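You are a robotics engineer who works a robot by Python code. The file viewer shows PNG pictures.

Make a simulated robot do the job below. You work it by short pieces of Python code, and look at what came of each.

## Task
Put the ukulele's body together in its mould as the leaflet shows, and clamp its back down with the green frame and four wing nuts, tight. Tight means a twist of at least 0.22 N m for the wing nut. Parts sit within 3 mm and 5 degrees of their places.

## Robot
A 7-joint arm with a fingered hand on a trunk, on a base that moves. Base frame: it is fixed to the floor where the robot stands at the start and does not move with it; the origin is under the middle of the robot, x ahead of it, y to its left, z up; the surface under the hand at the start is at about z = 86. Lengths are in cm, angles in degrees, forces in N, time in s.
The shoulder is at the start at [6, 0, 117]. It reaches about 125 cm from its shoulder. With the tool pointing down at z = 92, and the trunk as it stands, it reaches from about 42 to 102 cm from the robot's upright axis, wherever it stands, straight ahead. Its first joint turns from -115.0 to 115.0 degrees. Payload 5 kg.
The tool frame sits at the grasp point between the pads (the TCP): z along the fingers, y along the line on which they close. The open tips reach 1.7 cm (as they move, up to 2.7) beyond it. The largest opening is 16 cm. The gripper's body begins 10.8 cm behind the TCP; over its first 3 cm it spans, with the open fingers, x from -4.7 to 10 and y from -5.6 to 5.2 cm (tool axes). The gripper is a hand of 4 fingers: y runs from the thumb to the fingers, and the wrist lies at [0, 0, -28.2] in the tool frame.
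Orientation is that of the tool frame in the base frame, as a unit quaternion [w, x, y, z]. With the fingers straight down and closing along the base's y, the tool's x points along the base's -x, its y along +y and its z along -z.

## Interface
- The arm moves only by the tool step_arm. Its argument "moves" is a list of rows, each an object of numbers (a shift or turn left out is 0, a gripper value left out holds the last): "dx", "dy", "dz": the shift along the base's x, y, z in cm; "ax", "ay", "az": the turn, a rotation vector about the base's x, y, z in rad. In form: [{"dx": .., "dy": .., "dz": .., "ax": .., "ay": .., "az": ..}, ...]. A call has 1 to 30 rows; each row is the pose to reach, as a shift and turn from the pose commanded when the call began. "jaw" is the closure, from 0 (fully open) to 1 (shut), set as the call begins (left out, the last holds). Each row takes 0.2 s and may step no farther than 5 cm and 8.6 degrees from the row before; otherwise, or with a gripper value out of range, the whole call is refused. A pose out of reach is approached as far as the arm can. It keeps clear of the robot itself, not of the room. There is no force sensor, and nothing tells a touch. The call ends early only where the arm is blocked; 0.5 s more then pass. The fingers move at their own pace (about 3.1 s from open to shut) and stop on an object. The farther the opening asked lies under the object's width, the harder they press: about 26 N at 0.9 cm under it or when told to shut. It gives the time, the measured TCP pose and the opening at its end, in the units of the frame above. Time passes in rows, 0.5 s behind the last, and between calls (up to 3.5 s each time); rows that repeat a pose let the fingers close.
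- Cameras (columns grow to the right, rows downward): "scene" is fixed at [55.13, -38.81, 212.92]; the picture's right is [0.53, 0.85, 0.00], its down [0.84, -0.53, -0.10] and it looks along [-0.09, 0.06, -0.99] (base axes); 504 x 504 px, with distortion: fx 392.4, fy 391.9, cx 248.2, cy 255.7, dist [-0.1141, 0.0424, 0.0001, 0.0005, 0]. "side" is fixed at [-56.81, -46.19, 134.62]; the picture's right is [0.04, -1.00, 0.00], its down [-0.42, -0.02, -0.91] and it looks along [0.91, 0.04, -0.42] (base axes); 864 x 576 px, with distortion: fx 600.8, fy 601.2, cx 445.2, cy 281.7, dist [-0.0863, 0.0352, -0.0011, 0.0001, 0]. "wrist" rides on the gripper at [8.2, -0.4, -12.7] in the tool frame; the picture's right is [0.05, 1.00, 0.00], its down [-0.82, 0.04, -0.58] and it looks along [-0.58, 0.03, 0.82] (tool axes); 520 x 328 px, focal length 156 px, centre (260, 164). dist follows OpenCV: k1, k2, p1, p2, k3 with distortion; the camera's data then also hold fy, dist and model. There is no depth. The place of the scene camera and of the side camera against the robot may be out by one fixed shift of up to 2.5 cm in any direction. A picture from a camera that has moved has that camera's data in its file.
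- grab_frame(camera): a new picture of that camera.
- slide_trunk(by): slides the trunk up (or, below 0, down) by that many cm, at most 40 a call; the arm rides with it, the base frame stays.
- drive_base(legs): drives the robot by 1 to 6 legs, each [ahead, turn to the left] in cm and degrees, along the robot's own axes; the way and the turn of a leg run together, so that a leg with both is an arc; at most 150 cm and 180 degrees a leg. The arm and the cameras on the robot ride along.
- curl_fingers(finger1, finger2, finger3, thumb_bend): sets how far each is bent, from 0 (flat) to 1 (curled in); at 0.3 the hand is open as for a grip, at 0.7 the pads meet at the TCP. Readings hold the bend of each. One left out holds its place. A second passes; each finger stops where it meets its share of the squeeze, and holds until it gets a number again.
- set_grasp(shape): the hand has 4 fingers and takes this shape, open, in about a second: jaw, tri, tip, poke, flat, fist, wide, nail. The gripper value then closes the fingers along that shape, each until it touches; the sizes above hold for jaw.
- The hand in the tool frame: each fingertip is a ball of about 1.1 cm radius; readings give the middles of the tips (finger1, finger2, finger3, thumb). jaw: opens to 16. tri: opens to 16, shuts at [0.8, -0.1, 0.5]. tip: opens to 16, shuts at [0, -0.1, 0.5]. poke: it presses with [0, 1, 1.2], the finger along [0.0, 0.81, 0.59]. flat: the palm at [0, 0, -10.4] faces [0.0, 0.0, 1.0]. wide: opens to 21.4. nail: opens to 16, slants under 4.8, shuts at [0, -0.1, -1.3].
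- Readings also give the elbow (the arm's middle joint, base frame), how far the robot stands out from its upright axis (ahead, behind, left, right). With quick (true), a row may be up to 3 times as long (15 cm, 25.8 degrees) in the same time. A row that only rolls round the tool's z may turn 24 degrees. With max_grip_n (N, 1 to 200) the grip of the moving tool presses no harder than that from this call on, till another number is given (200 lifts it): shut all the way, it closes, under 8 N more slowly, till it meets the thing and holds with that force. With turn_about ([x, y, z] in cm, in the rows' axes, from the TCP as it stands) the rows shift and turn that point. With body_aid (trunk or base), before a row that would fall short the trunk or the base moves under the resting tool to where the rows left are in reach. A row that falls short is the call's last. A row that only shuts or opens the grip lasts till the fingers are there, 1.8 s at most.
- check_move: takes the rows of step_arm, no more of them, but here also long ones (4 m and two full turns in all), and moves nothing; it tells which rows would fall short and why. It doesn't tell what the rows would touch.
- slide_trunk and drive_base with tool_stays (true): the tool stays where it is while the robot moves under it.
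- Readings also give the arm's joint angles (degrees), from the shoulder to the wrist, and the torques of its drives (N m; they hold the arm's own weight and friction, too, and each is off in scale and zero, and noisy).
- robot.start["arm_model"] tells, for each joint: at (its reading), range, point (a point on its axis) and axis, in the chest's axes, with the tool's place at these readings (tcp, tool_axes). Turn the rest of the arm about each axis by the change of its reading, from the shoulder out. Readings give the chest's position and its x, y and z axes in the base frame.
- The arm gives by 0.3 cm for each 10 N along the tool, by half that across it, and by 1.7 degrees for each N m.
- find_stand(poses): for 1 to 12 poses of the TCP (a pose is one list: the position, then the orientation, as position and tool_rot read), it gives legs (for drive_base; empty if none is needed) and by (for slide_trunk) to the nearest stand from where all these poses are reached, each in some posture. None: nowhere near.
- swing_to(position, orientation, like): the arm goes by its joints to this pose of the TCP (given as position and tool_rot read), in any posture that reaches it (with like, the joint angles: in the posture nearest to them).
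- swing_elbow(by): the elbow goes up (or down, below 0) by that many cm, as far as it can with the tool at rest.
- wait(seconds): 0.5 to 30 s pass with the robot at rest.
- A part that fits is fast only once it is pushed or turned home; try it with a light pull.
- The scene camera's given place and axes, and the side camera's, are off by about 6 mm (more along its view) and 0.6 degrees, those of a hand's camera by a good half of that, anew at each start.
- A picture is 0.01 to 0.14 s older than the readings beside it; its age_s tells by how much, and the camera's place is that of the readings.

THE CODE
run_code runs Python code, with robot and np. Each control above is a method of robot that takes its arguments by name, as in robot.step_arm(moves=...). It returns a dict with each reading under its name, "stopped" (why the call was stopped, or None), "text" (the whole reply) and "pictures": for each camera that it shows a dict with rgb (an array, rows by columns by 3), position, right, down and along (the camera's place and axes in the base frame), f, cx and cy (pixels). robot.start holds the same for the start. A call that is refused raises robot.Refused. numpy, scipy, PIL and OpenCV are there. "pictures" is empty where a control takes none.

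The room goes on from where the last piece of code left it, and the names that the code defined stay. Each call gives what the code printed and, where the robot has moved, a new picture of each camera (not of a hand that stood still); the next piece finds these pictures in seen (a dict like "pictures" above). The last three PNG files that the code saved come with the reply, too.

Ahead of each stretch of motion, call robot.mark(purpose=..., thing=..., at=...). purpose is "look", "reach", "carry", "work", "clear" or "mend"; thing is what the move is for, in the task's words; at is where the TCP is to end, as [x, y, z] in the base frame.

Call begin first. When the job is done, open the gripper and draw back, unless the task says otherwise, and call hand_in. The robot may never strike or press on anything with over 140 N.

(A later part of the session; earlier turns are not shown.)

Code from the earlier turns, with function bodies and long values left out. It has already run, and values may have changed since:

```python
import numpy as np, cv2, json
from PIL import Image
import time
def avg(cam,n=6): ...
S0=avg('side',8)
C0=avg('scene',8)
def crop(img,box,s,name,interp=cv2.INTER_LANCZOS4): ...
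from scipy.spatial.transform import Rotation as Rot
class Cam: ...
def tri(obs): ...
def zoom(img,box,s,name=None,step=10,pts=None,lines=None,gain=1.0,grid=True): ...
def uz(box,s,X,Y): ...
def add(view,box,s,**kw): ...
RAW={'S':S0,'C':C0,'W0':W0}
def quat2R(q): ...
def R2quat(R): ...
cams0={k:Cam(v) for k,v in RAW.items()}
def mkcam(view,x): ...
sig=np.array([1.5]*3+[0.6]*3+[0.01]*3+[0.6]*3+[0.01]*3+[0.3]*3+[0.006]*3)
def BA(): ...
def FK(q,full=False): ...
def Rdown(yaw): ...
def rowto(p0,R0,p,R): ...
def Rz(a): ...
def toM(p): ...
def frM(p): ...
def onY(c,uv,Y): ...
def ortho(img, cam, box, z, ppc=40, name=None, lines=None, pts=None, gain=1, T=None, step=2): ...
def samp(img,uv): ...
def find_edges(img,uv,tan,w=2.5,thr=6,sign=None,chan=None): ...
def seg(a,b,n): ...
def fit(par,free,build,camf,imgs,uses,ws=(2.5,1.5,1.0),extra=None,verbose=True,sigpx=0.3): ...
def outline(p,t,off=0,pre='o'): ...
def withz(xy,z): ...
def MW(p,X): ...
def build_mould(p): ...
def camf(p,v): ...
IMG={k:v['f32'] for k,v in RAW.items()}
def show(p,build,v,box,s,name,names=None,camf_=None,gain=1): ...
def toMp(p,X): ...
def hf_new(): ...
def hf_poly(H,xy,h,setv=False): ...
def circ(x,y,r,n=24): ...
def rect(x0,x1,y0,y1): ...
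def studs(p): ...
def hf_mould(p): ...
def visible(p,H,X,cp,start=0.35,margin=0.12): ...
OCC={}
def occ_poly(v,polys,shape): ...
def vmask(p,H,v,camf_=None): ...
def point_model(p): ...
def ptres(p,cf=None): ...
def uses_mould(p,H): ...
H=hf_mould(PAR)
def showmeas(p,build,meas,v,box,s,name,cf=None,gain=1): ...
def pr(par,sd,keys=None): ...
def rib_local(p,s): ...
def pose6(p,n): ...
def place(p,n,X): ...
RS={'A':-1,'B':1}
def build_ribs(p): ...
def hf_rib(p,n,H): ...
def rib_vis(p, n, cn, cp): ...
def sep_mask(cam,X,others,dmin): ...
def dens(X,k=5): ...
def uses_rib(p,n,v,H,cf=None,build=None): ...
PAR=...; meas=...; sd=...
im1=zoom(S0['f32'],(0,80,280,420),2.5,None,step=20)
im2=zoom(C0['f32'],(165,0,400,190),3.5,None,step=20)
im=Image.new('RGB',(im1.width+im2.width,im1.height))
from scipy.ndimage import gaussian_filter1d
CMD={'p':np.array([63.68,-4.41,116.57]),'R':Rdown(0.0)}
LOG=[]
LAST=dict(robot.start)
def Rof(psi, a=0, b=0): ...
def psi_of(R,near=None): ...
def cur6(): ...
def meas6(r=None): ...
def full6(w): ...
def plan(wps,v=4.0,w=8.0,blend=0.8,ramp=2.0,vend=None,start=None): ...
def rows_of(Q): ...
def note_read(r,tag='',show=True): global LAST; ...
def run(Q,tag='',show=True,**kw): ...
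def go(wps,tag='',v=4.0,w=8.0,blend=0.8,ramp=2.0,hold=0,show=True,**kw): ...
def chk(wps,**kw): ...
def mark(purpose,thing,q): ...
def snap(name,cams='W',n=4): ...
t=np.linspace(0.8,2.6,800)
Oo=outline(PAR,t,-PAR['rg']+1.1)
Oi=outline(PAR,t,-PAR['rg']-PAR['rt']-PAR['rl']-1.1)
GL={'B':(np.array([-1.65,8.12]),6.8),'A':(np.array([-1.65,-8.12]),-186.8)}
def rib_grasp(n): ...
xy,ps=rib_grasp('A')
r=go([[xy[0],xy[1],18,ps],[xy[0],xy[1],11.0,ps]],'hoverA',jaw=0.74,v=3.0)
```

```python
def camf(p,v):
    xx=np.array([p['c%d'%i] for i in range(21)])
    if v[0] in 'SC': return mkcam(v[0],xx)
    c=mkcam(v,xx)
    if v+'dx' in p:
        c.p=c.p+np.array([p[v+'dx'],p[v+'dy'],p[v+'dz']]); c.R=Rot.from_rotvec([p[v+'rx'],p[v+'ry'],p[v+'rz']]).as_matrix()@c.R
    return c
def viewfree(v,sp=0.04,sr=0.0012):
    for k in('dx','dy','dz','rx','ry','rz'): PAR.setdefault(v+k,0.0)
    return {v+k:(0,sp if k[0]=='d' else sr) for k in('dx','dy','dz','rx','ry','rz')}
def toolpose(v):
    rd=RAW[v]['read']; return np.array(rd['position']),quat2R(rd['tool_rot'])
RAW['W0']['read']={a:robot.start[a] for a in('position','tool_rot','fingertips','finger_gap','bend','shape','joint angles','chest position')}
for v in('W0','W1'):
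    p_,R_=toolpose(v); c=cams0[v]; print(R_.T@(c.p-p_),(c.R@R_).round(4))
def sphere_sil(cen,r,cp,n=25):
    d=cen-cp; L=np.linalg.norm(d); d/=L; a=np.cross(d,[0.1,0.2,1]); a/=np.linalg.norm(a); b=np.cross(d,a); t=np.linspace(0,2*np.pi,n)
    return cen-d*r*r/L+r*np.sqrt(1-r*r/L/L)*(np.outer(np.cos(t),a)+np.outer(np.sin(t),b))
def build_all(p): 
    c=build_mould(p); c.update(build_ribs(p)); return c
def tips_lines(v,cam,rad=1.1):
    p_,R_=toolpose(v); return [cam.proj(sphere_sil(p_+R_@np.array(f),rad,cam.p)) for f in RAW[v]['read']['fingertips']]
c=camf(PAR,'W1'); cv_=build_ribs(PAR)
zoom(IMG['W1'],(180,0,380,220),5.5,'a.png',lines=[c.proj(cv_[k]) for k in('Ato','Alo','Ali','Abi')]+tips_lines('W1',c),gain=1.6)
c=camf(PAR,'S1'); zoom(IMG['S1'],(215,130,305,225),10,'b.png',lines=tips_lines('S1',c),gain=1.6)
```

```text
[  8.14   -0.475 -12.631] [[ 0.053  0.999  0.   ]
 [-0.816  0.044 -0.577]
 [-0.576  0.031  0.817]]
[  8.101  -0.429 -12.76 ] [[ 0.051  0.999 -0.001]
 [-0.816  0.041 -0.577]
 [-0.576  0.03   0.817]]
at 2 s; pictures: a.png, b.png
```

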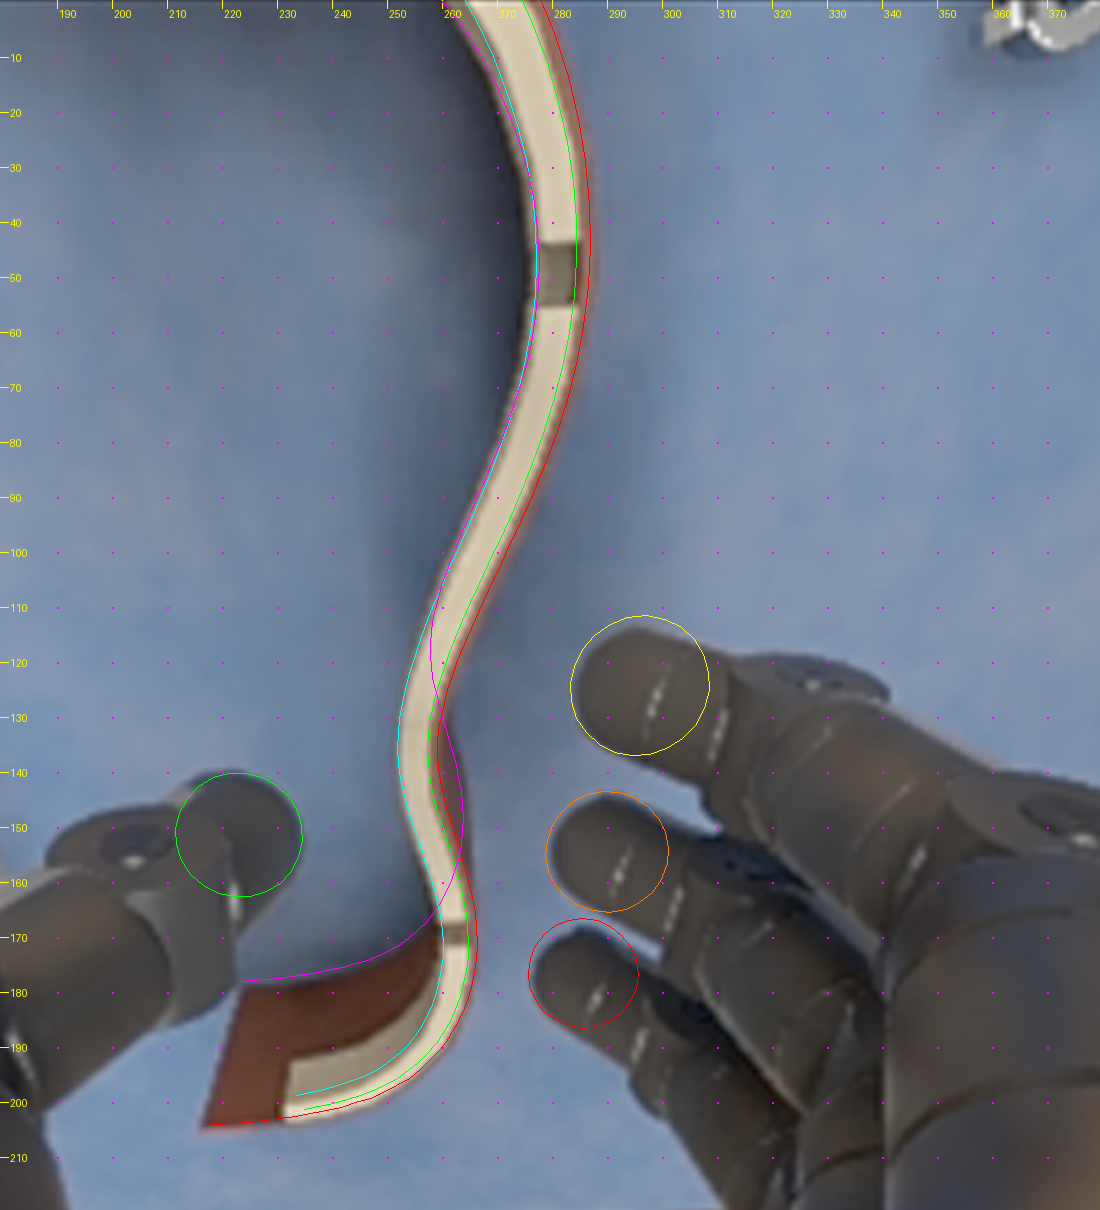

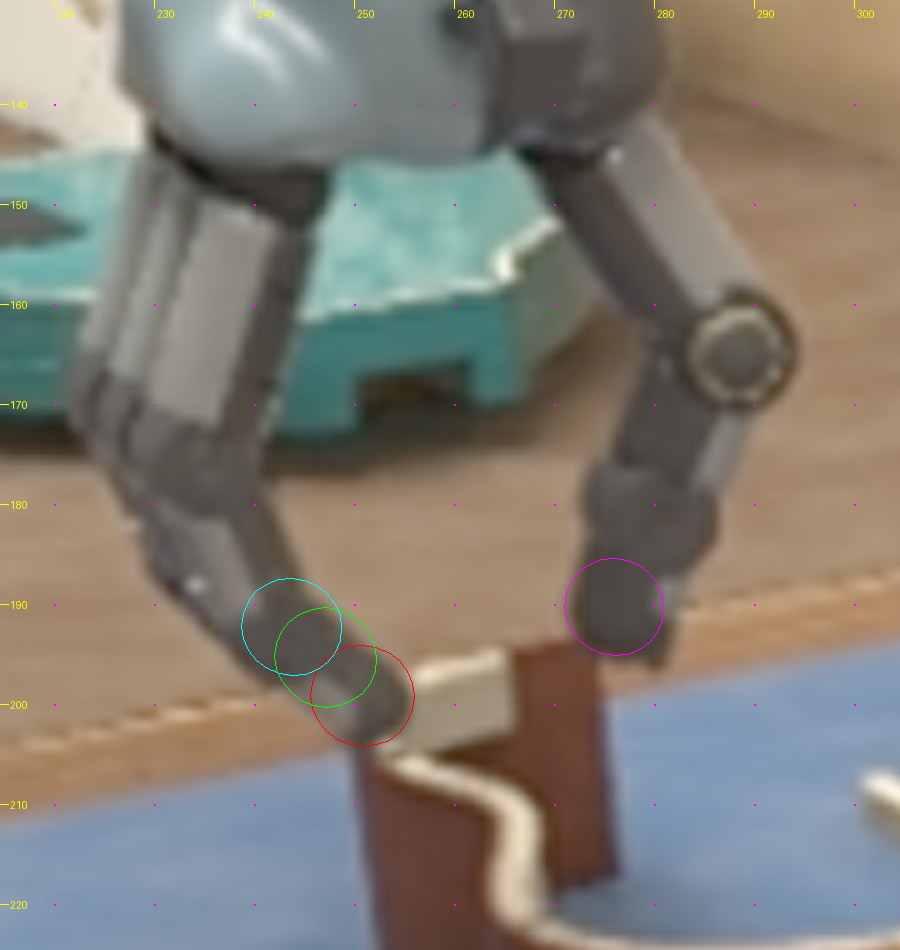

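```python
def hand_occ(v,dil=5,thr=62):
    im=cv2.GaussianBlur(IMG[v],(0,0),1.0); g=im.max(2); sat=im.max(2)-im.min(2)
    m=((g<thr+25)&(sat<22)).astype(np.uint8)
    m[262:,:]=1; m[175:262,118:195]=1; m[150:262,335:440]=1
    m=cv2.morphologyEx(m,cv2.MORPH_OPEN,np.ones((4,4),np.uint8))
    n,lab=cv2.connectedComponents(m); m=(lab==lab[300,260]).astype(np.uint8)
    m=cv2.morphologyEx(m,cv2.MORPH_CLOSE,np.ones((9,9),np.uint8))
    OCC[v]=cv2.dilate(m,np.ones((dil,dil),np.uint8))
hand_occ('W1')
add('W1',(0,0),2.5,fNN=(275,310),fFN=(91,498))
IMG['S']=S0['f32']; occ_poly('S',[[(0,0),(130,0),(175,230),(236,232),(238,298),(200,335),(260,576),(0,576)],[(472,272),(533,126),(742,172),(722,322),(656,362)],[(682,280),(726,296),(726,310),(682,296)],[(360,170),(408,170),(408,188),(360,188)]],S0['rgb'].shape)
H=hf_mould(PAR); H2=H.copy(); hf_rib(PAR,'A',H2); hf_rib(PAR,'B',H2)
CAMFREE={'c%d'%i:(0,sig[i]) for i in range(21)}
MFREE={k:(PAR[k],0.3) for k in PAR if k[0]=='o' and k[1].isdigit()}
MFREE.update({k:(PAR[k],1.0) for k in 'mx my hb hm hf bx by ax ay shx shr tx0 tx1 ty0 ty1 pinx hpin sNx sNy sTx sTy hst scx scy hfr hbl hnut'.split()}); MFREE.update(zt=(86,0.2),mth=(PAR['mth'],0.03))
RFREE=dict(rg=(.1,.1),rt=(.22,.05),rl=(.6,.1),rh=(6.4,.2),rlh=(1.6,.3),ra0=(.005,.01),ra1=(.005,.01))
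PAR['tth']=0
def posefree(n,s=0.5,full=False):
    f={n+'x':(PAR[n+'x'],s),n+'y':(PAR[n+'y'],s),n+'a':(PAR[n+'a'],.1)}
    if full:
        for k in('z','rx','ry'): PAR.setdefault(n+k,0.0)
        f.update({n+'z':(PAR[n+'z'],s),n+'rx':(PAR[n+'rx'],.1),n+'ry':(PAR[n+'ry'],.1)})
    return f
fr={**CAMFREE,**MFREE,**RFREE,**posefree('A'),**posefree('B'),**viewfree('W0'),**viewfree('W1')}
U0=uses_mould(PAR,H2)+[(n,'W1',vmask(PAR,H2,'W1'),dict(wt=.5)) for n in('tN','tF','tT')]
U0+=sum([uses_rib(PAR,n,v,H) for n in 'AB' for v in ('S','C','W0')],[])+uses_rib(PAR,'A','W1',H)
t0=time.time()
PAR,sd,meas=fit(PAR,fr,build_all,camf,IMG,U0,ws=(1.5,1.0),extra=ptres,verbose=False); pr(PAR,sd); print(time.time()-t0)
def TL(n): return lambda X: place(PAR,n,X)
ortho(IMG['W1'],camf(PAR,'W1'),(-15,15,-12,1),PAR['rh'],48,'a.png',T=TL('A'),step=1,lines=[rib_local(PAR,-1)[k] for k in('to','lo','li')])
```

```text
{'c0': (0.153, 0.48), 'c1': (1.563, 0.486), 'c2': (-0.565, 0.473), 'c3': (-0.017, 0.442), 'c4': (-0.101, 0.469), 'c5': (0.562, 0.418), 'c6': (-0.0, 0.0), 'c7': (0.002, 0.003), 'c8': (0.005, 0.002), 'c9': (0.041, 0.436), 'c10': (0.351, 0.456), 'c11': (-0.652, 0.425), 'c12': (0.008, 0.001), 'c13': (0.01, 0.001), 'c14': (-0.01, 0.004), 'c15': (0.141, 0.113), 'c16': (-0.046, 0.137), 'c17': (0.042, 0.161), 'c18': (0.003, 0.001), 'c19': (-0.001, 0.002), 'c20': (0.0, 0.003), 'mx': (42.224, 0.162), 'my': (-22.909, 0.147), 'hb': (1.776, 0.023), 'hm': (5.77, 0.022), 'hf': (1.814, 0.02), 'bx': (19.958, 0.053), 'by': (17.47, 0.047), 'ax': (18.435, 0.05), 'ay': (16.143, 0.043), 'shx': (-4.974, 0.034), 'shr': (2.909, 0.021), 'tx0': (-64.833, 0.168), 'tx1': (64.73, 0.17), 'ty0': (-53.856, 0.143), 'ty1': (19.919, 0.054), 'pinx': (16.003, 0.053), 'hpin': (9.326, 0.077), 'sNx': (-7.417, 0.071), 'sNy':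 (11.445, 0.064), 'sTx': (6.945, 0.044), 'sTy': (13.919, 0.053), 'hst': (10.515, 0.055), 'scx': (18.99, 0.067), 'scy': (16.454, 0.059), 'hfr': (1.187, 0.051), 'hbl': (6.473, 0.043), 'hnut': (1.048, 0.078), 'zt': (86.037, 0.168), 'mth': (0.725, 0.004), 'rg': (0.091, 0.019), 'rt': (0.2, 0.008), 'rl': (0.679, 0.006), 'rh': (6.462, 0.02), 'rlh': (1.725, 0.012), 'ra0': (0.005, 0.003), 'ra1': (0.005, 0.002), 'Ax': (36.632, 0.096), 'Ay': (-8.478, 0.034), 'Aa': (3.14, 0.002), 'Bx': (12.742, 0.044), 'By': (-31.528, 0.085), 'Ba': (3.157, 0.002), 'W0dx': (0.006, 0.039), 'W0dy': (0.001, 0.039), 'W0dz': (0.027, 0.037), 'W0rx': (0.0, 0.001), 'W0ry': (0.0, 0.001), 'W0rz': (-0.001, 0.001), 'W1dx': (-0.006, 0.039), 'W1dy': (-0.002, 0.039), 'W1dz': (-0.028, 0.036), 'W1rx': (0.0, 0.001), 'W1ry': (-0.0, 0.001), 'W1rz': (0.001, 0.001)}
48.91907072067261
at 2 s; pictures: a.png
```

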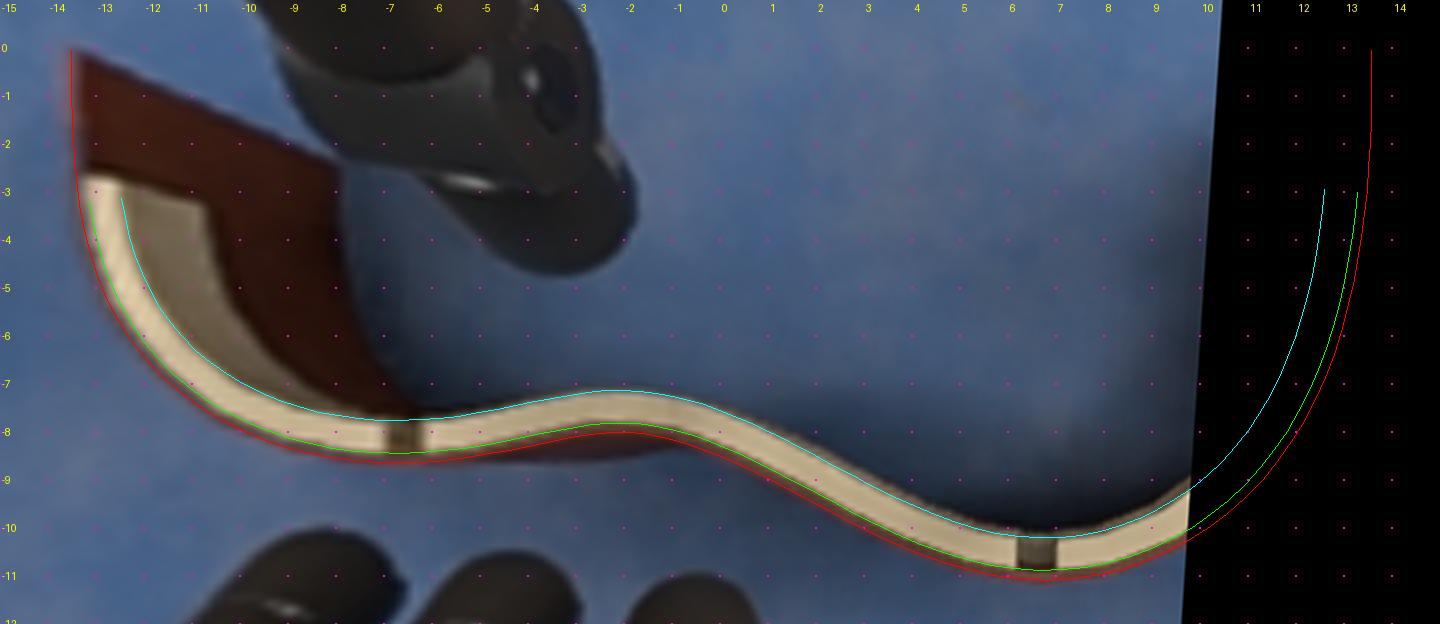

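```python
xy,ps=rib_grasp('A'); print(xy,ps,cur6())
go([[xy[0],xy[1],PAR['rh']-0.3,ps]],'downA',v=1.5)
q=cur6()
r=run([q]*5,'closeA',jaw=1.0,max_grip_n=14)
print(r['fingertips'],r['bend'])
snap('2','W')
zoom(IMG['W2'],(140,0,420,240),4.5,'a.png',gain=1.5)
```

```text
[38.297 -0.361] -6.902134481362992 [38.213 -0.576 10.883 -6.815  0.     0.   ]
downA t4.1 M [38.27 -0.39  6.09 -6.9   0.    0.  ] err [-0.02 -0.03 -0.07  0.    0.    0.  ] gap 4.26 q [14.8, 39.2, 22.1, 105.2, -21.8, 39.7, -104.8] tau [-1.11, -36.62, 4.3, -9.19, -0.72, 0.36, 0.16] 
closeA t6.8 M [38.29 -0.39  6.1  -6.9   0.    0.  ] err [-0.01 -0.03 -0.06  0.    0.    0.  ] gap 1.32 q [14.9, 39.2, 22.1, 105.3, -21.8, 39.7, -104.8] tau [-0.64, -36.24, 4.47, -8.81, -0.7, 0.34, 0.2] 
[[2.99, 1.62, 0.61], [-0.01, 0.79, 0.61], [-3.0, 1.67, 0.54], [0.04, -1.86, 0.34]] [0.68, 0.71, 0.67, 0.66]
at 7 s; pictures: scene, wrist, side, a.png
```

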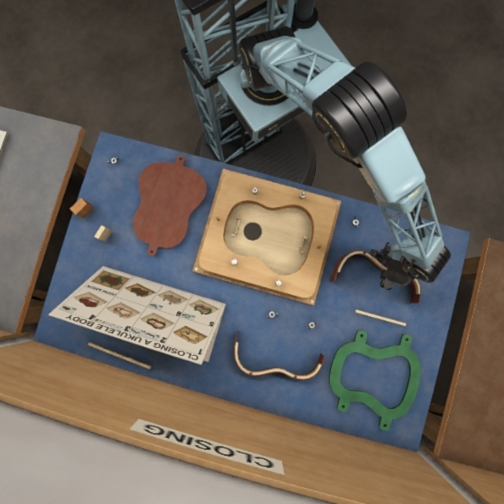

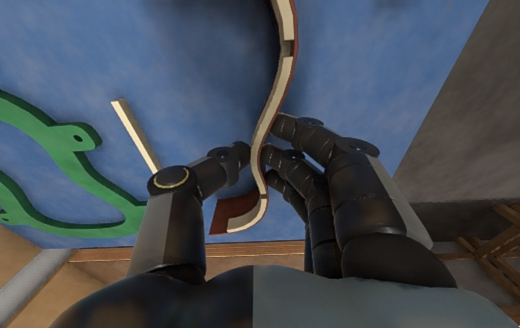

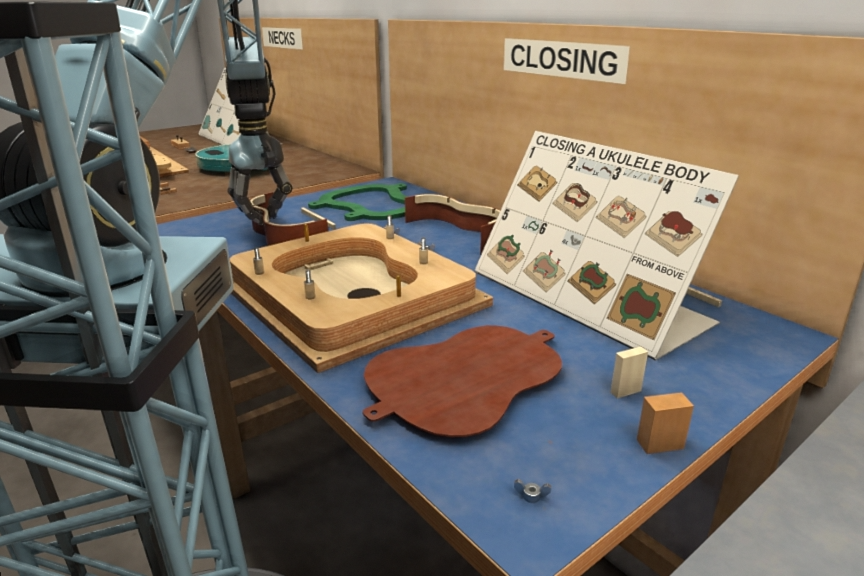

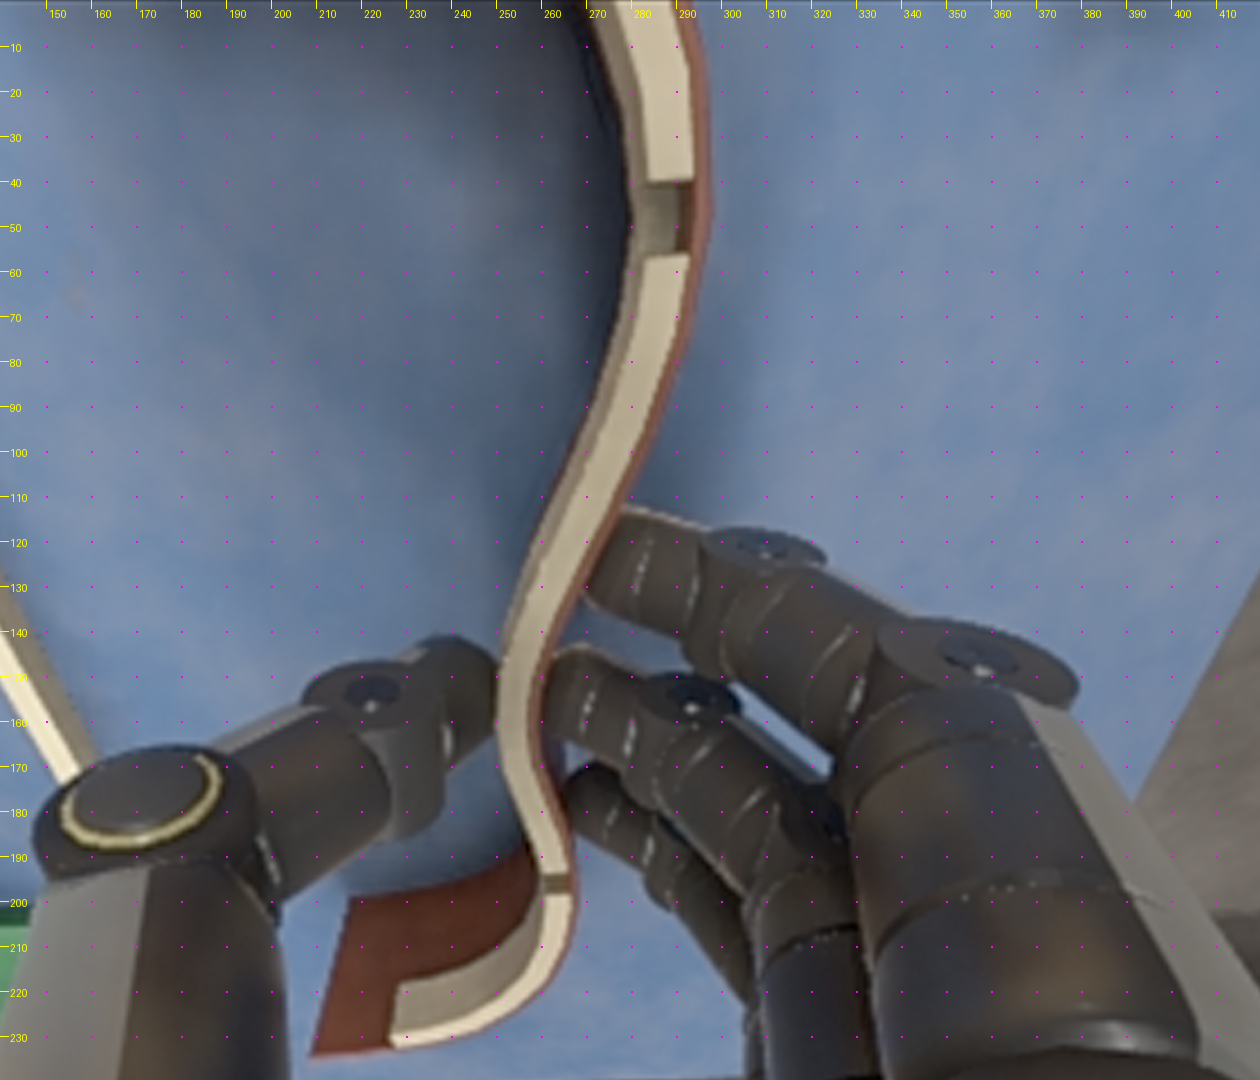

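```python
q=cur6()
wps=[[q[0],q[1],13,q[3]],[q[0]-3,q[1]-1,19.5,q[3]-12],[0,-7.8,19.5,-180],[-1.65,-7.9,17.5,-186.8],[-1.65,-7.9,14,-186.8]]
Q=chk(wps,v=3.5,w=8.2,blend=0.7)
mark('carry','first rib (side)',[-1.65,-8.12,8.0])
run(Q,'carryA')
print(LAST['fingertips'])
snap('3','WSC')
zoom(IMG['W3'],(0,0,520,328),2.5,'a.png',grid=False); zoom(IMG['S3'],(260,130,500,330),5,'b.png')
```

```text
27 rows: every row is in reach
carryA t12.7 M [  -1.54   -8.05   14.02 -186.9    -0.15   -0.06] err [ 0.11 -0.15  0.02 -0.1  -0.15 -0.06] gap 0.0 q [23.6, 18.8, -14.8, 125.9, 7.9, 36.0, 11.3] tau [-1.2, -25.8, -0.57, -8.6, -0.67, 0.21, 0.19] 
[[2.98, -0.01, 0.2], [0.06, 1.0, 0.65], [-2.99, 0.09, 0.25], [-0.02, -0.79, 0.31]]
at 13 s; pictures: scene, wrist, side, a.png, b.png
```

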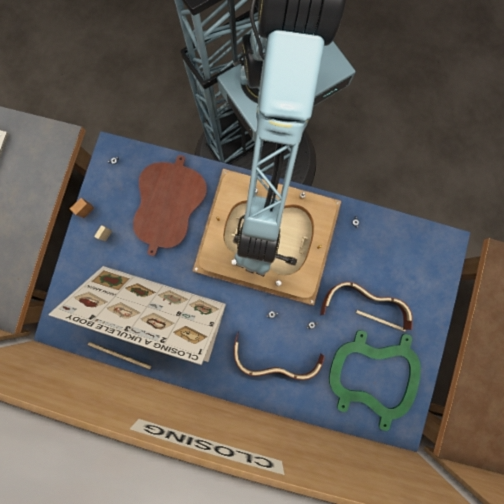

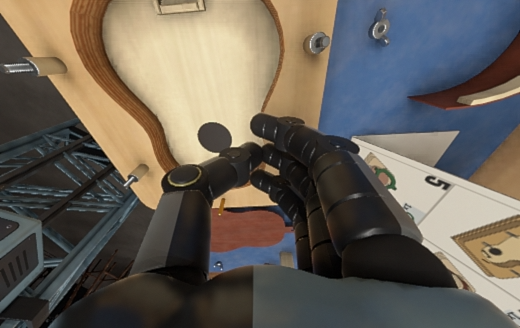

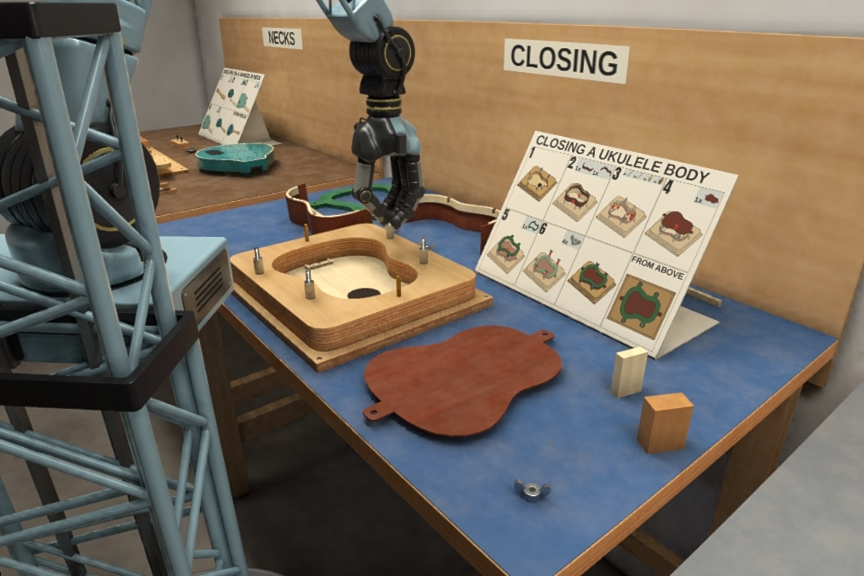

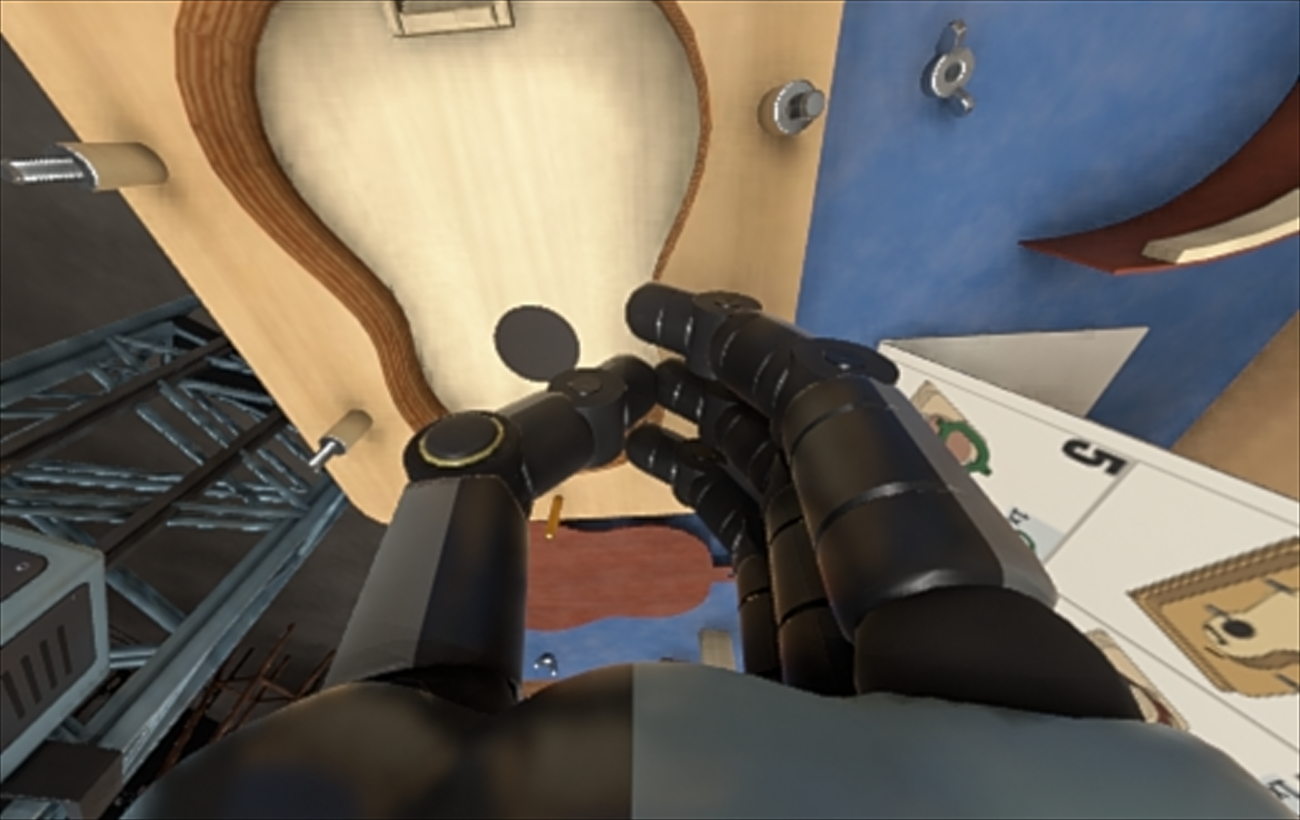

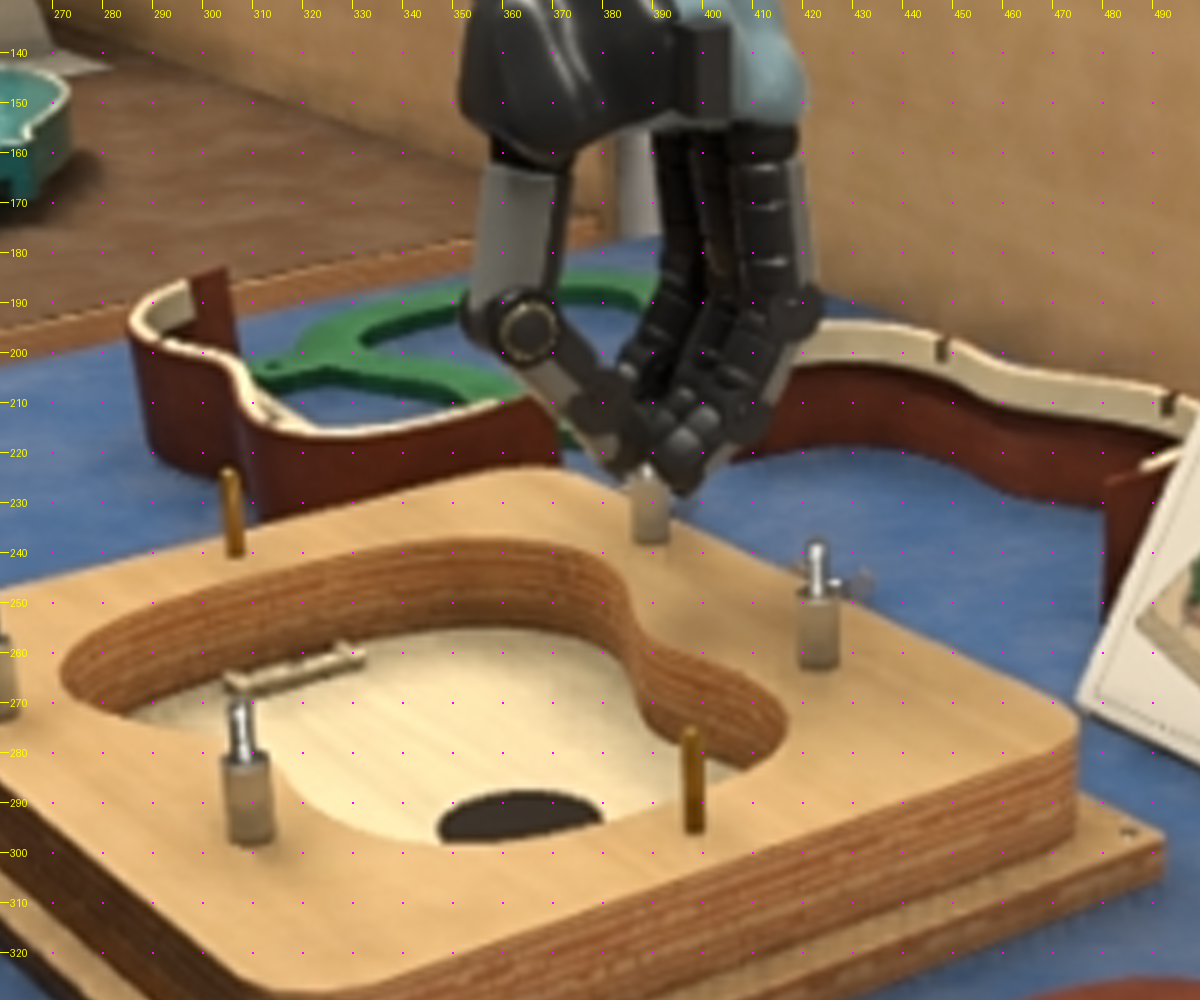

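```python
c=camf(PAR,'S3'); im1=zoom(IMG['S3'],(348,175,428,235),10,None,lines=tips_lines('S3',c),gain=1.9)
im2=zoom(IMG['S3'],(275,175,355,235),10,None,gain=1.4)
im=Image.new('RGB',(1600,600)); im.paste(im1,(0,0)); im.paste(im2,(800,0)); im.save('a.png')
def OM(v,box,z,ppc,name,**kw): return ortho(IMG[v],camf(PAR,v),box,z,ppc,name,T=lambda X:MW(PAR,X),**kw)
OM('C3',(16,58,-28,4),1.1,30,'b.png')
c=camf(PAR,'W3'); zoom(IMG['W3'],(200,100,340,210),8,'c.png',lines=tips_lines('W3',c),gain=2)
```

```text
at 13 s; pictures: a.png, b.png, c.png
```

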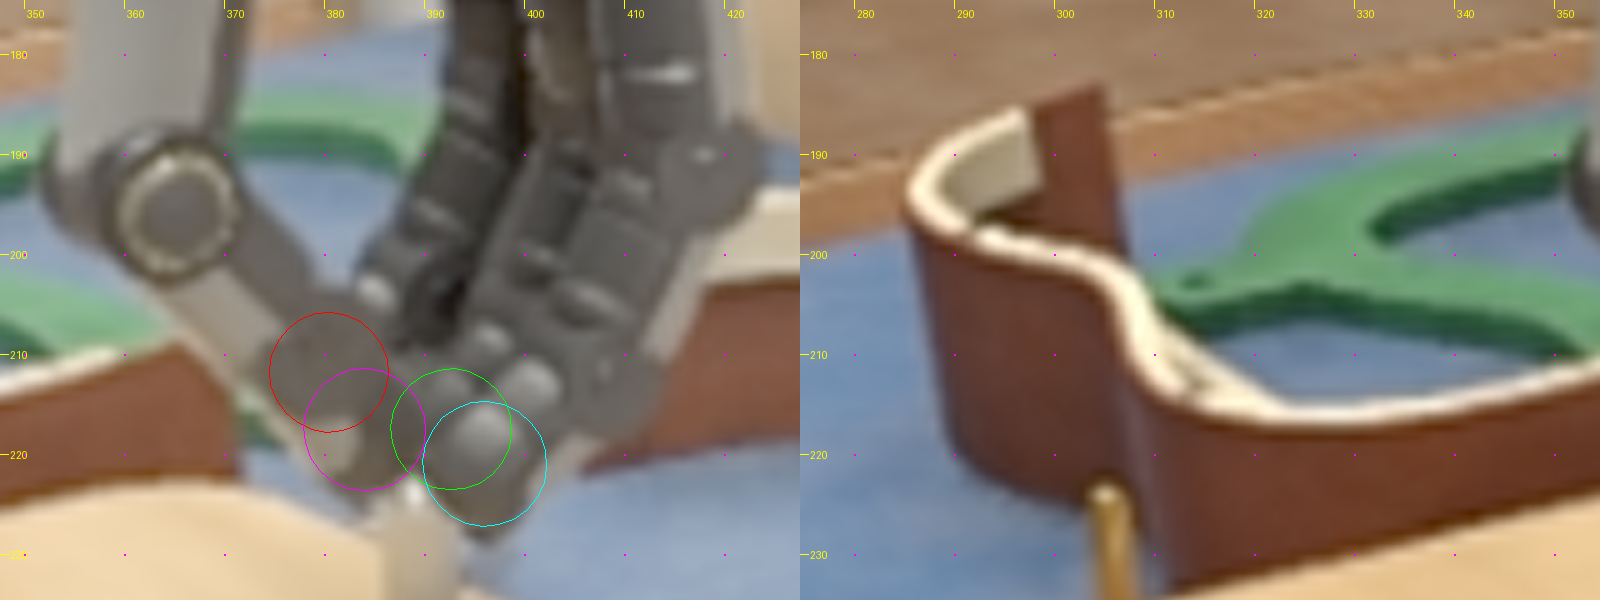

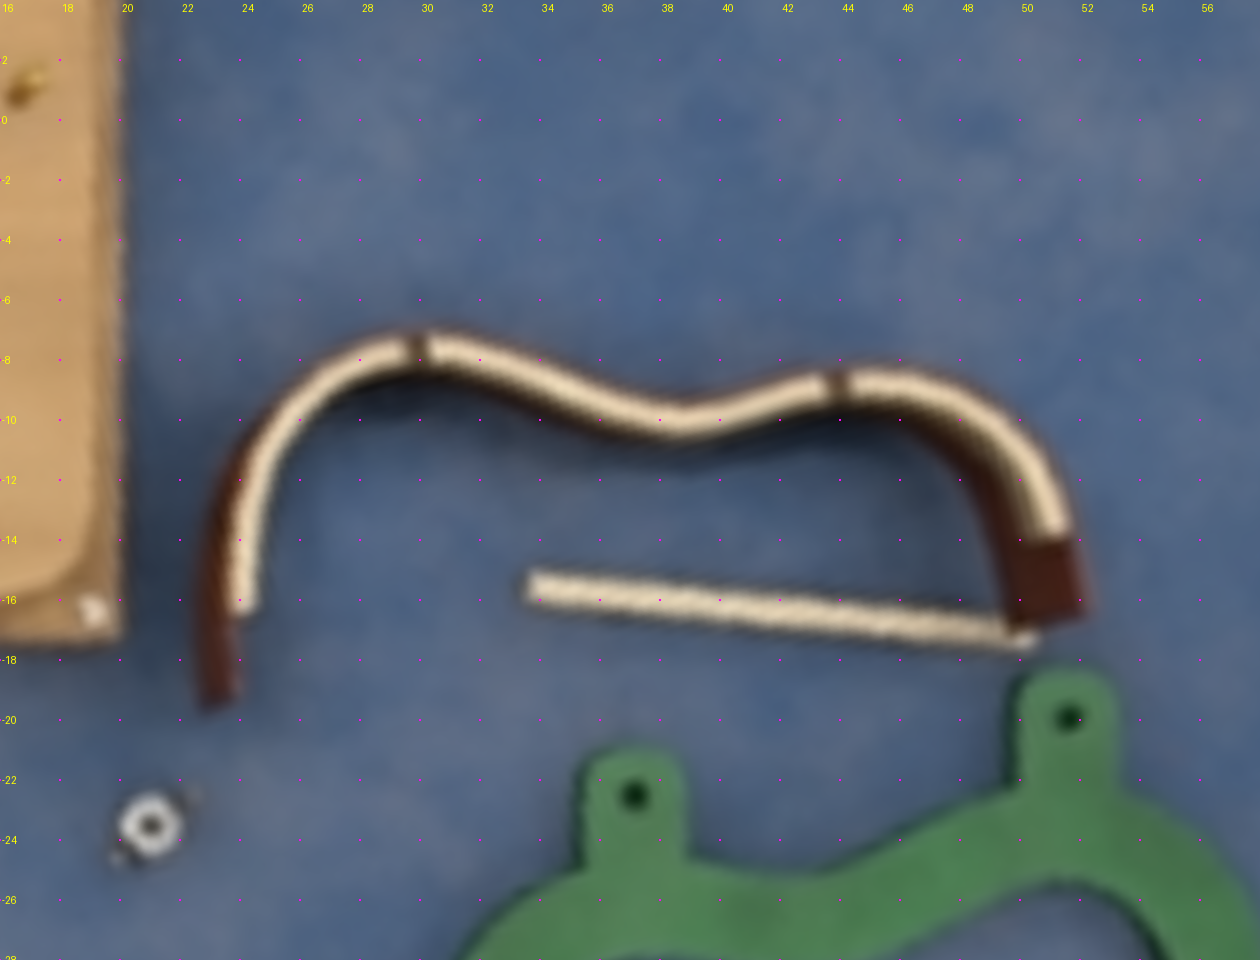

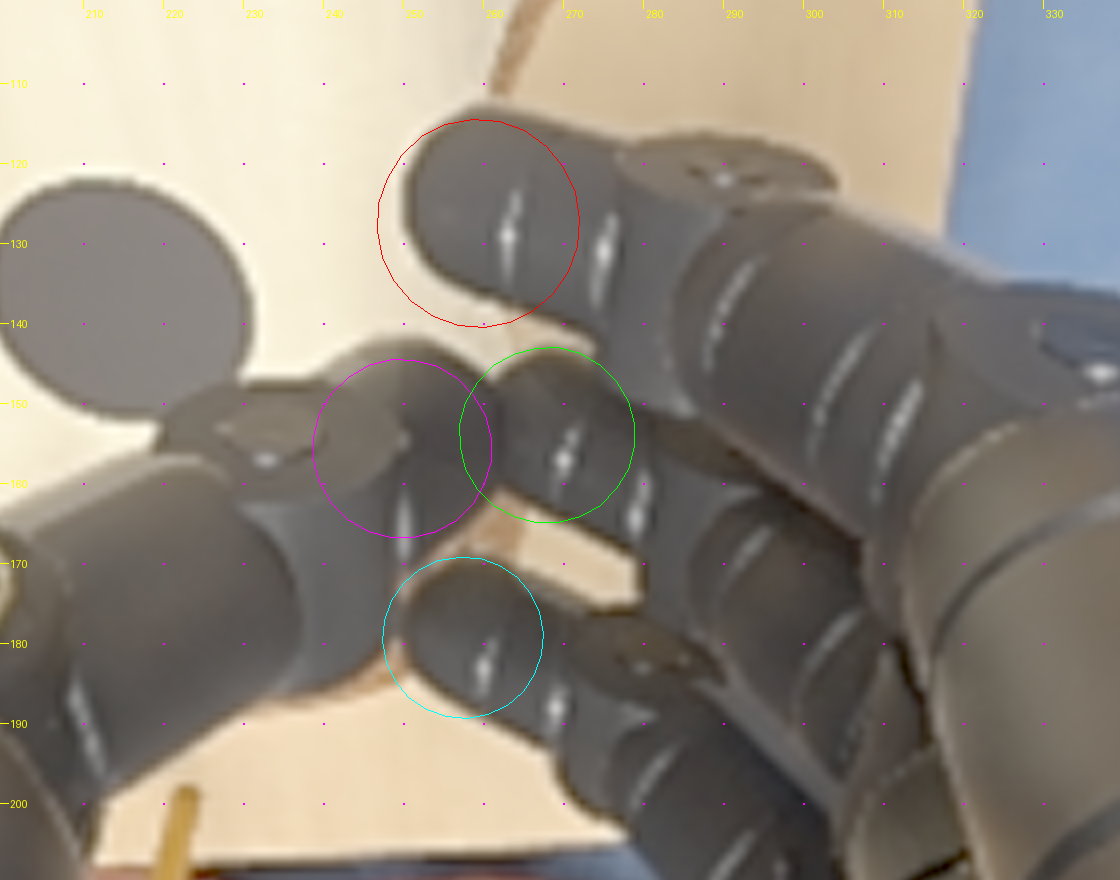

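```python
hand_occ('W3'); hand_occ('W2')
occ_poly('S3',[[(0,0),(130,0),(175,230),(236,232),(238,298),(200,335),(260,576),(0,576)],[(472,272),(533,126),(742,172),(722,322),(656,362)],[(345,0),(430,0),(426,200),(400,232),(378,228),(350,200)]],S0['rgb'].shape)
occ_poly('C3',[[(232,150),(295,150),(298,280),(232,280)]],C0['rgb'].shape)
add('W3',(0,0),2.5,sFT=(812,103),sNT=(8,171),sNN=(313,465),pNt=(550,535),pNb=(558,499),n3=(953,72))
# keep the old pose of rib A under another name for the old pictures
RS['a']=-1; PAR.update(ax_=0)
for k in 'xya': PAR['a0'+k]=PAR['A'+k]
del RS['a']; RS['a0']=-1
PAR.update(Ax=36.3,Ay=-17.9,Aa=np.pi+np.radians(6))
OM('C3',(16,58,-28,4),6.46,24,'a.png',lines=[toMp(PAR,build_ribs(PAR)[k]) for k in('Ato','Ali')])
for it in range(2):
    U=sum([uses_rib(PAR,'A',v,H) for v in ('S3','C3')],[])
    PAR,sd,meas=fit(PAR,posefree('A',1.0,full=False),build_ribs,camf,IMG,U,ws=(2.5,1.5) if it==0 else (1.0,),verbose=it==1)
pr(PAR,sd)
showmeas(PAR,build_ribs,meas,'S3',(275,175,385,240),8,'b.png')
def rib_grip2(X0):
    t=np.linspace(0.8,2.6,1500); Oo=outline(PAR,t,-PAR['rg']+1.0); Oi=outline(PAR,t,-PAR['rg']-PAR['rt']-PAR['rl']-0.92)
    i=np.argmin(abs(Oo[:,0]-X0)); th_=Oo[i]; best=None
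    for a in np.radians(np.arange(-10,30,0.1)):
        ex=np.array([np.cos(a),np.sin(a)]); ey=-np.array([-np.sin(a),np.cos(a)]); u=(Oi-th_)@ex; vv=(Oi-th_)@ey
        f=[np.interp(k,u[::-1],vv[::-1]) for k in(-3,0,3)]
        if best is None or abs(f[0]-f[2])<best[0]: best=(abs(f[0]-f[2]),a,f,ex,ey)
    _,a,f,ex,ey=best; d=Oo[i-5]-Oo[i+5]; tcp=th_+ey*(f[1]/2+0.05)
    print(X0,'yaw %.1f slope %.1f'%(np.degrees(a),np.degrees(np.arctan2(d[1],d[0]))),np.round(f,2),'tcp',tcp); return tcp,np.degrees(a)
for X0 in(-2.2,-1.8,-1.4,-1.0,-0.5): rib_grip2(X0)
```

```text
Alo/S3 n38 m-0.21 s0.46 | Ali/S3 n29 m-0.00 s0.23 | Alb/S3 n1 m-0.06 s0.00 | Abo/S3 n2 m-0.77 s0.27 | Ae1i/S3 n2 m-0.74 s0.61 | Alo/C3 n80 m0.09 s0.19 | Ali/C3 n31 m0.15 s0.18 | Alb/C3 n4 m0.57 s0.11 | Ato/C3 n11 m0.24 s0.16 | Abo/C3 n22 m-0.62 s0.38 | Abi/C3 n13 m0.20 s0.72 | Ae1i/C3 n3 m-0.91 s0.36 | 
{'Ax': (36.312, 0.015), 'Ay': (-17.994, 0.011), 'Aa': (3.244, 0.002)}
-2.2 yaw 2.2 slope -2.5 [2.22 2.8  2.22] tcp [-2.143  7.576]
-1.8 yaw 5.4 slope 4.7 [2.17 2.8  2.17] tcp [-1.663  7.591]
-1.4 yaw 8.9 slope 12.1 [2.18 2.8  2.17] tcp [-1.178  7.66 ]
-1.0 yaw 12.7 slope 17.6 [2.23 2.81 2.23] tcp [-0.679  7.785]
-0.5 yaw 17.1 slope 21.9 [2.35 2.81 2.34] tcp [-0.077  7.993]
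at 13 s; pictures: a.png, b.png
```

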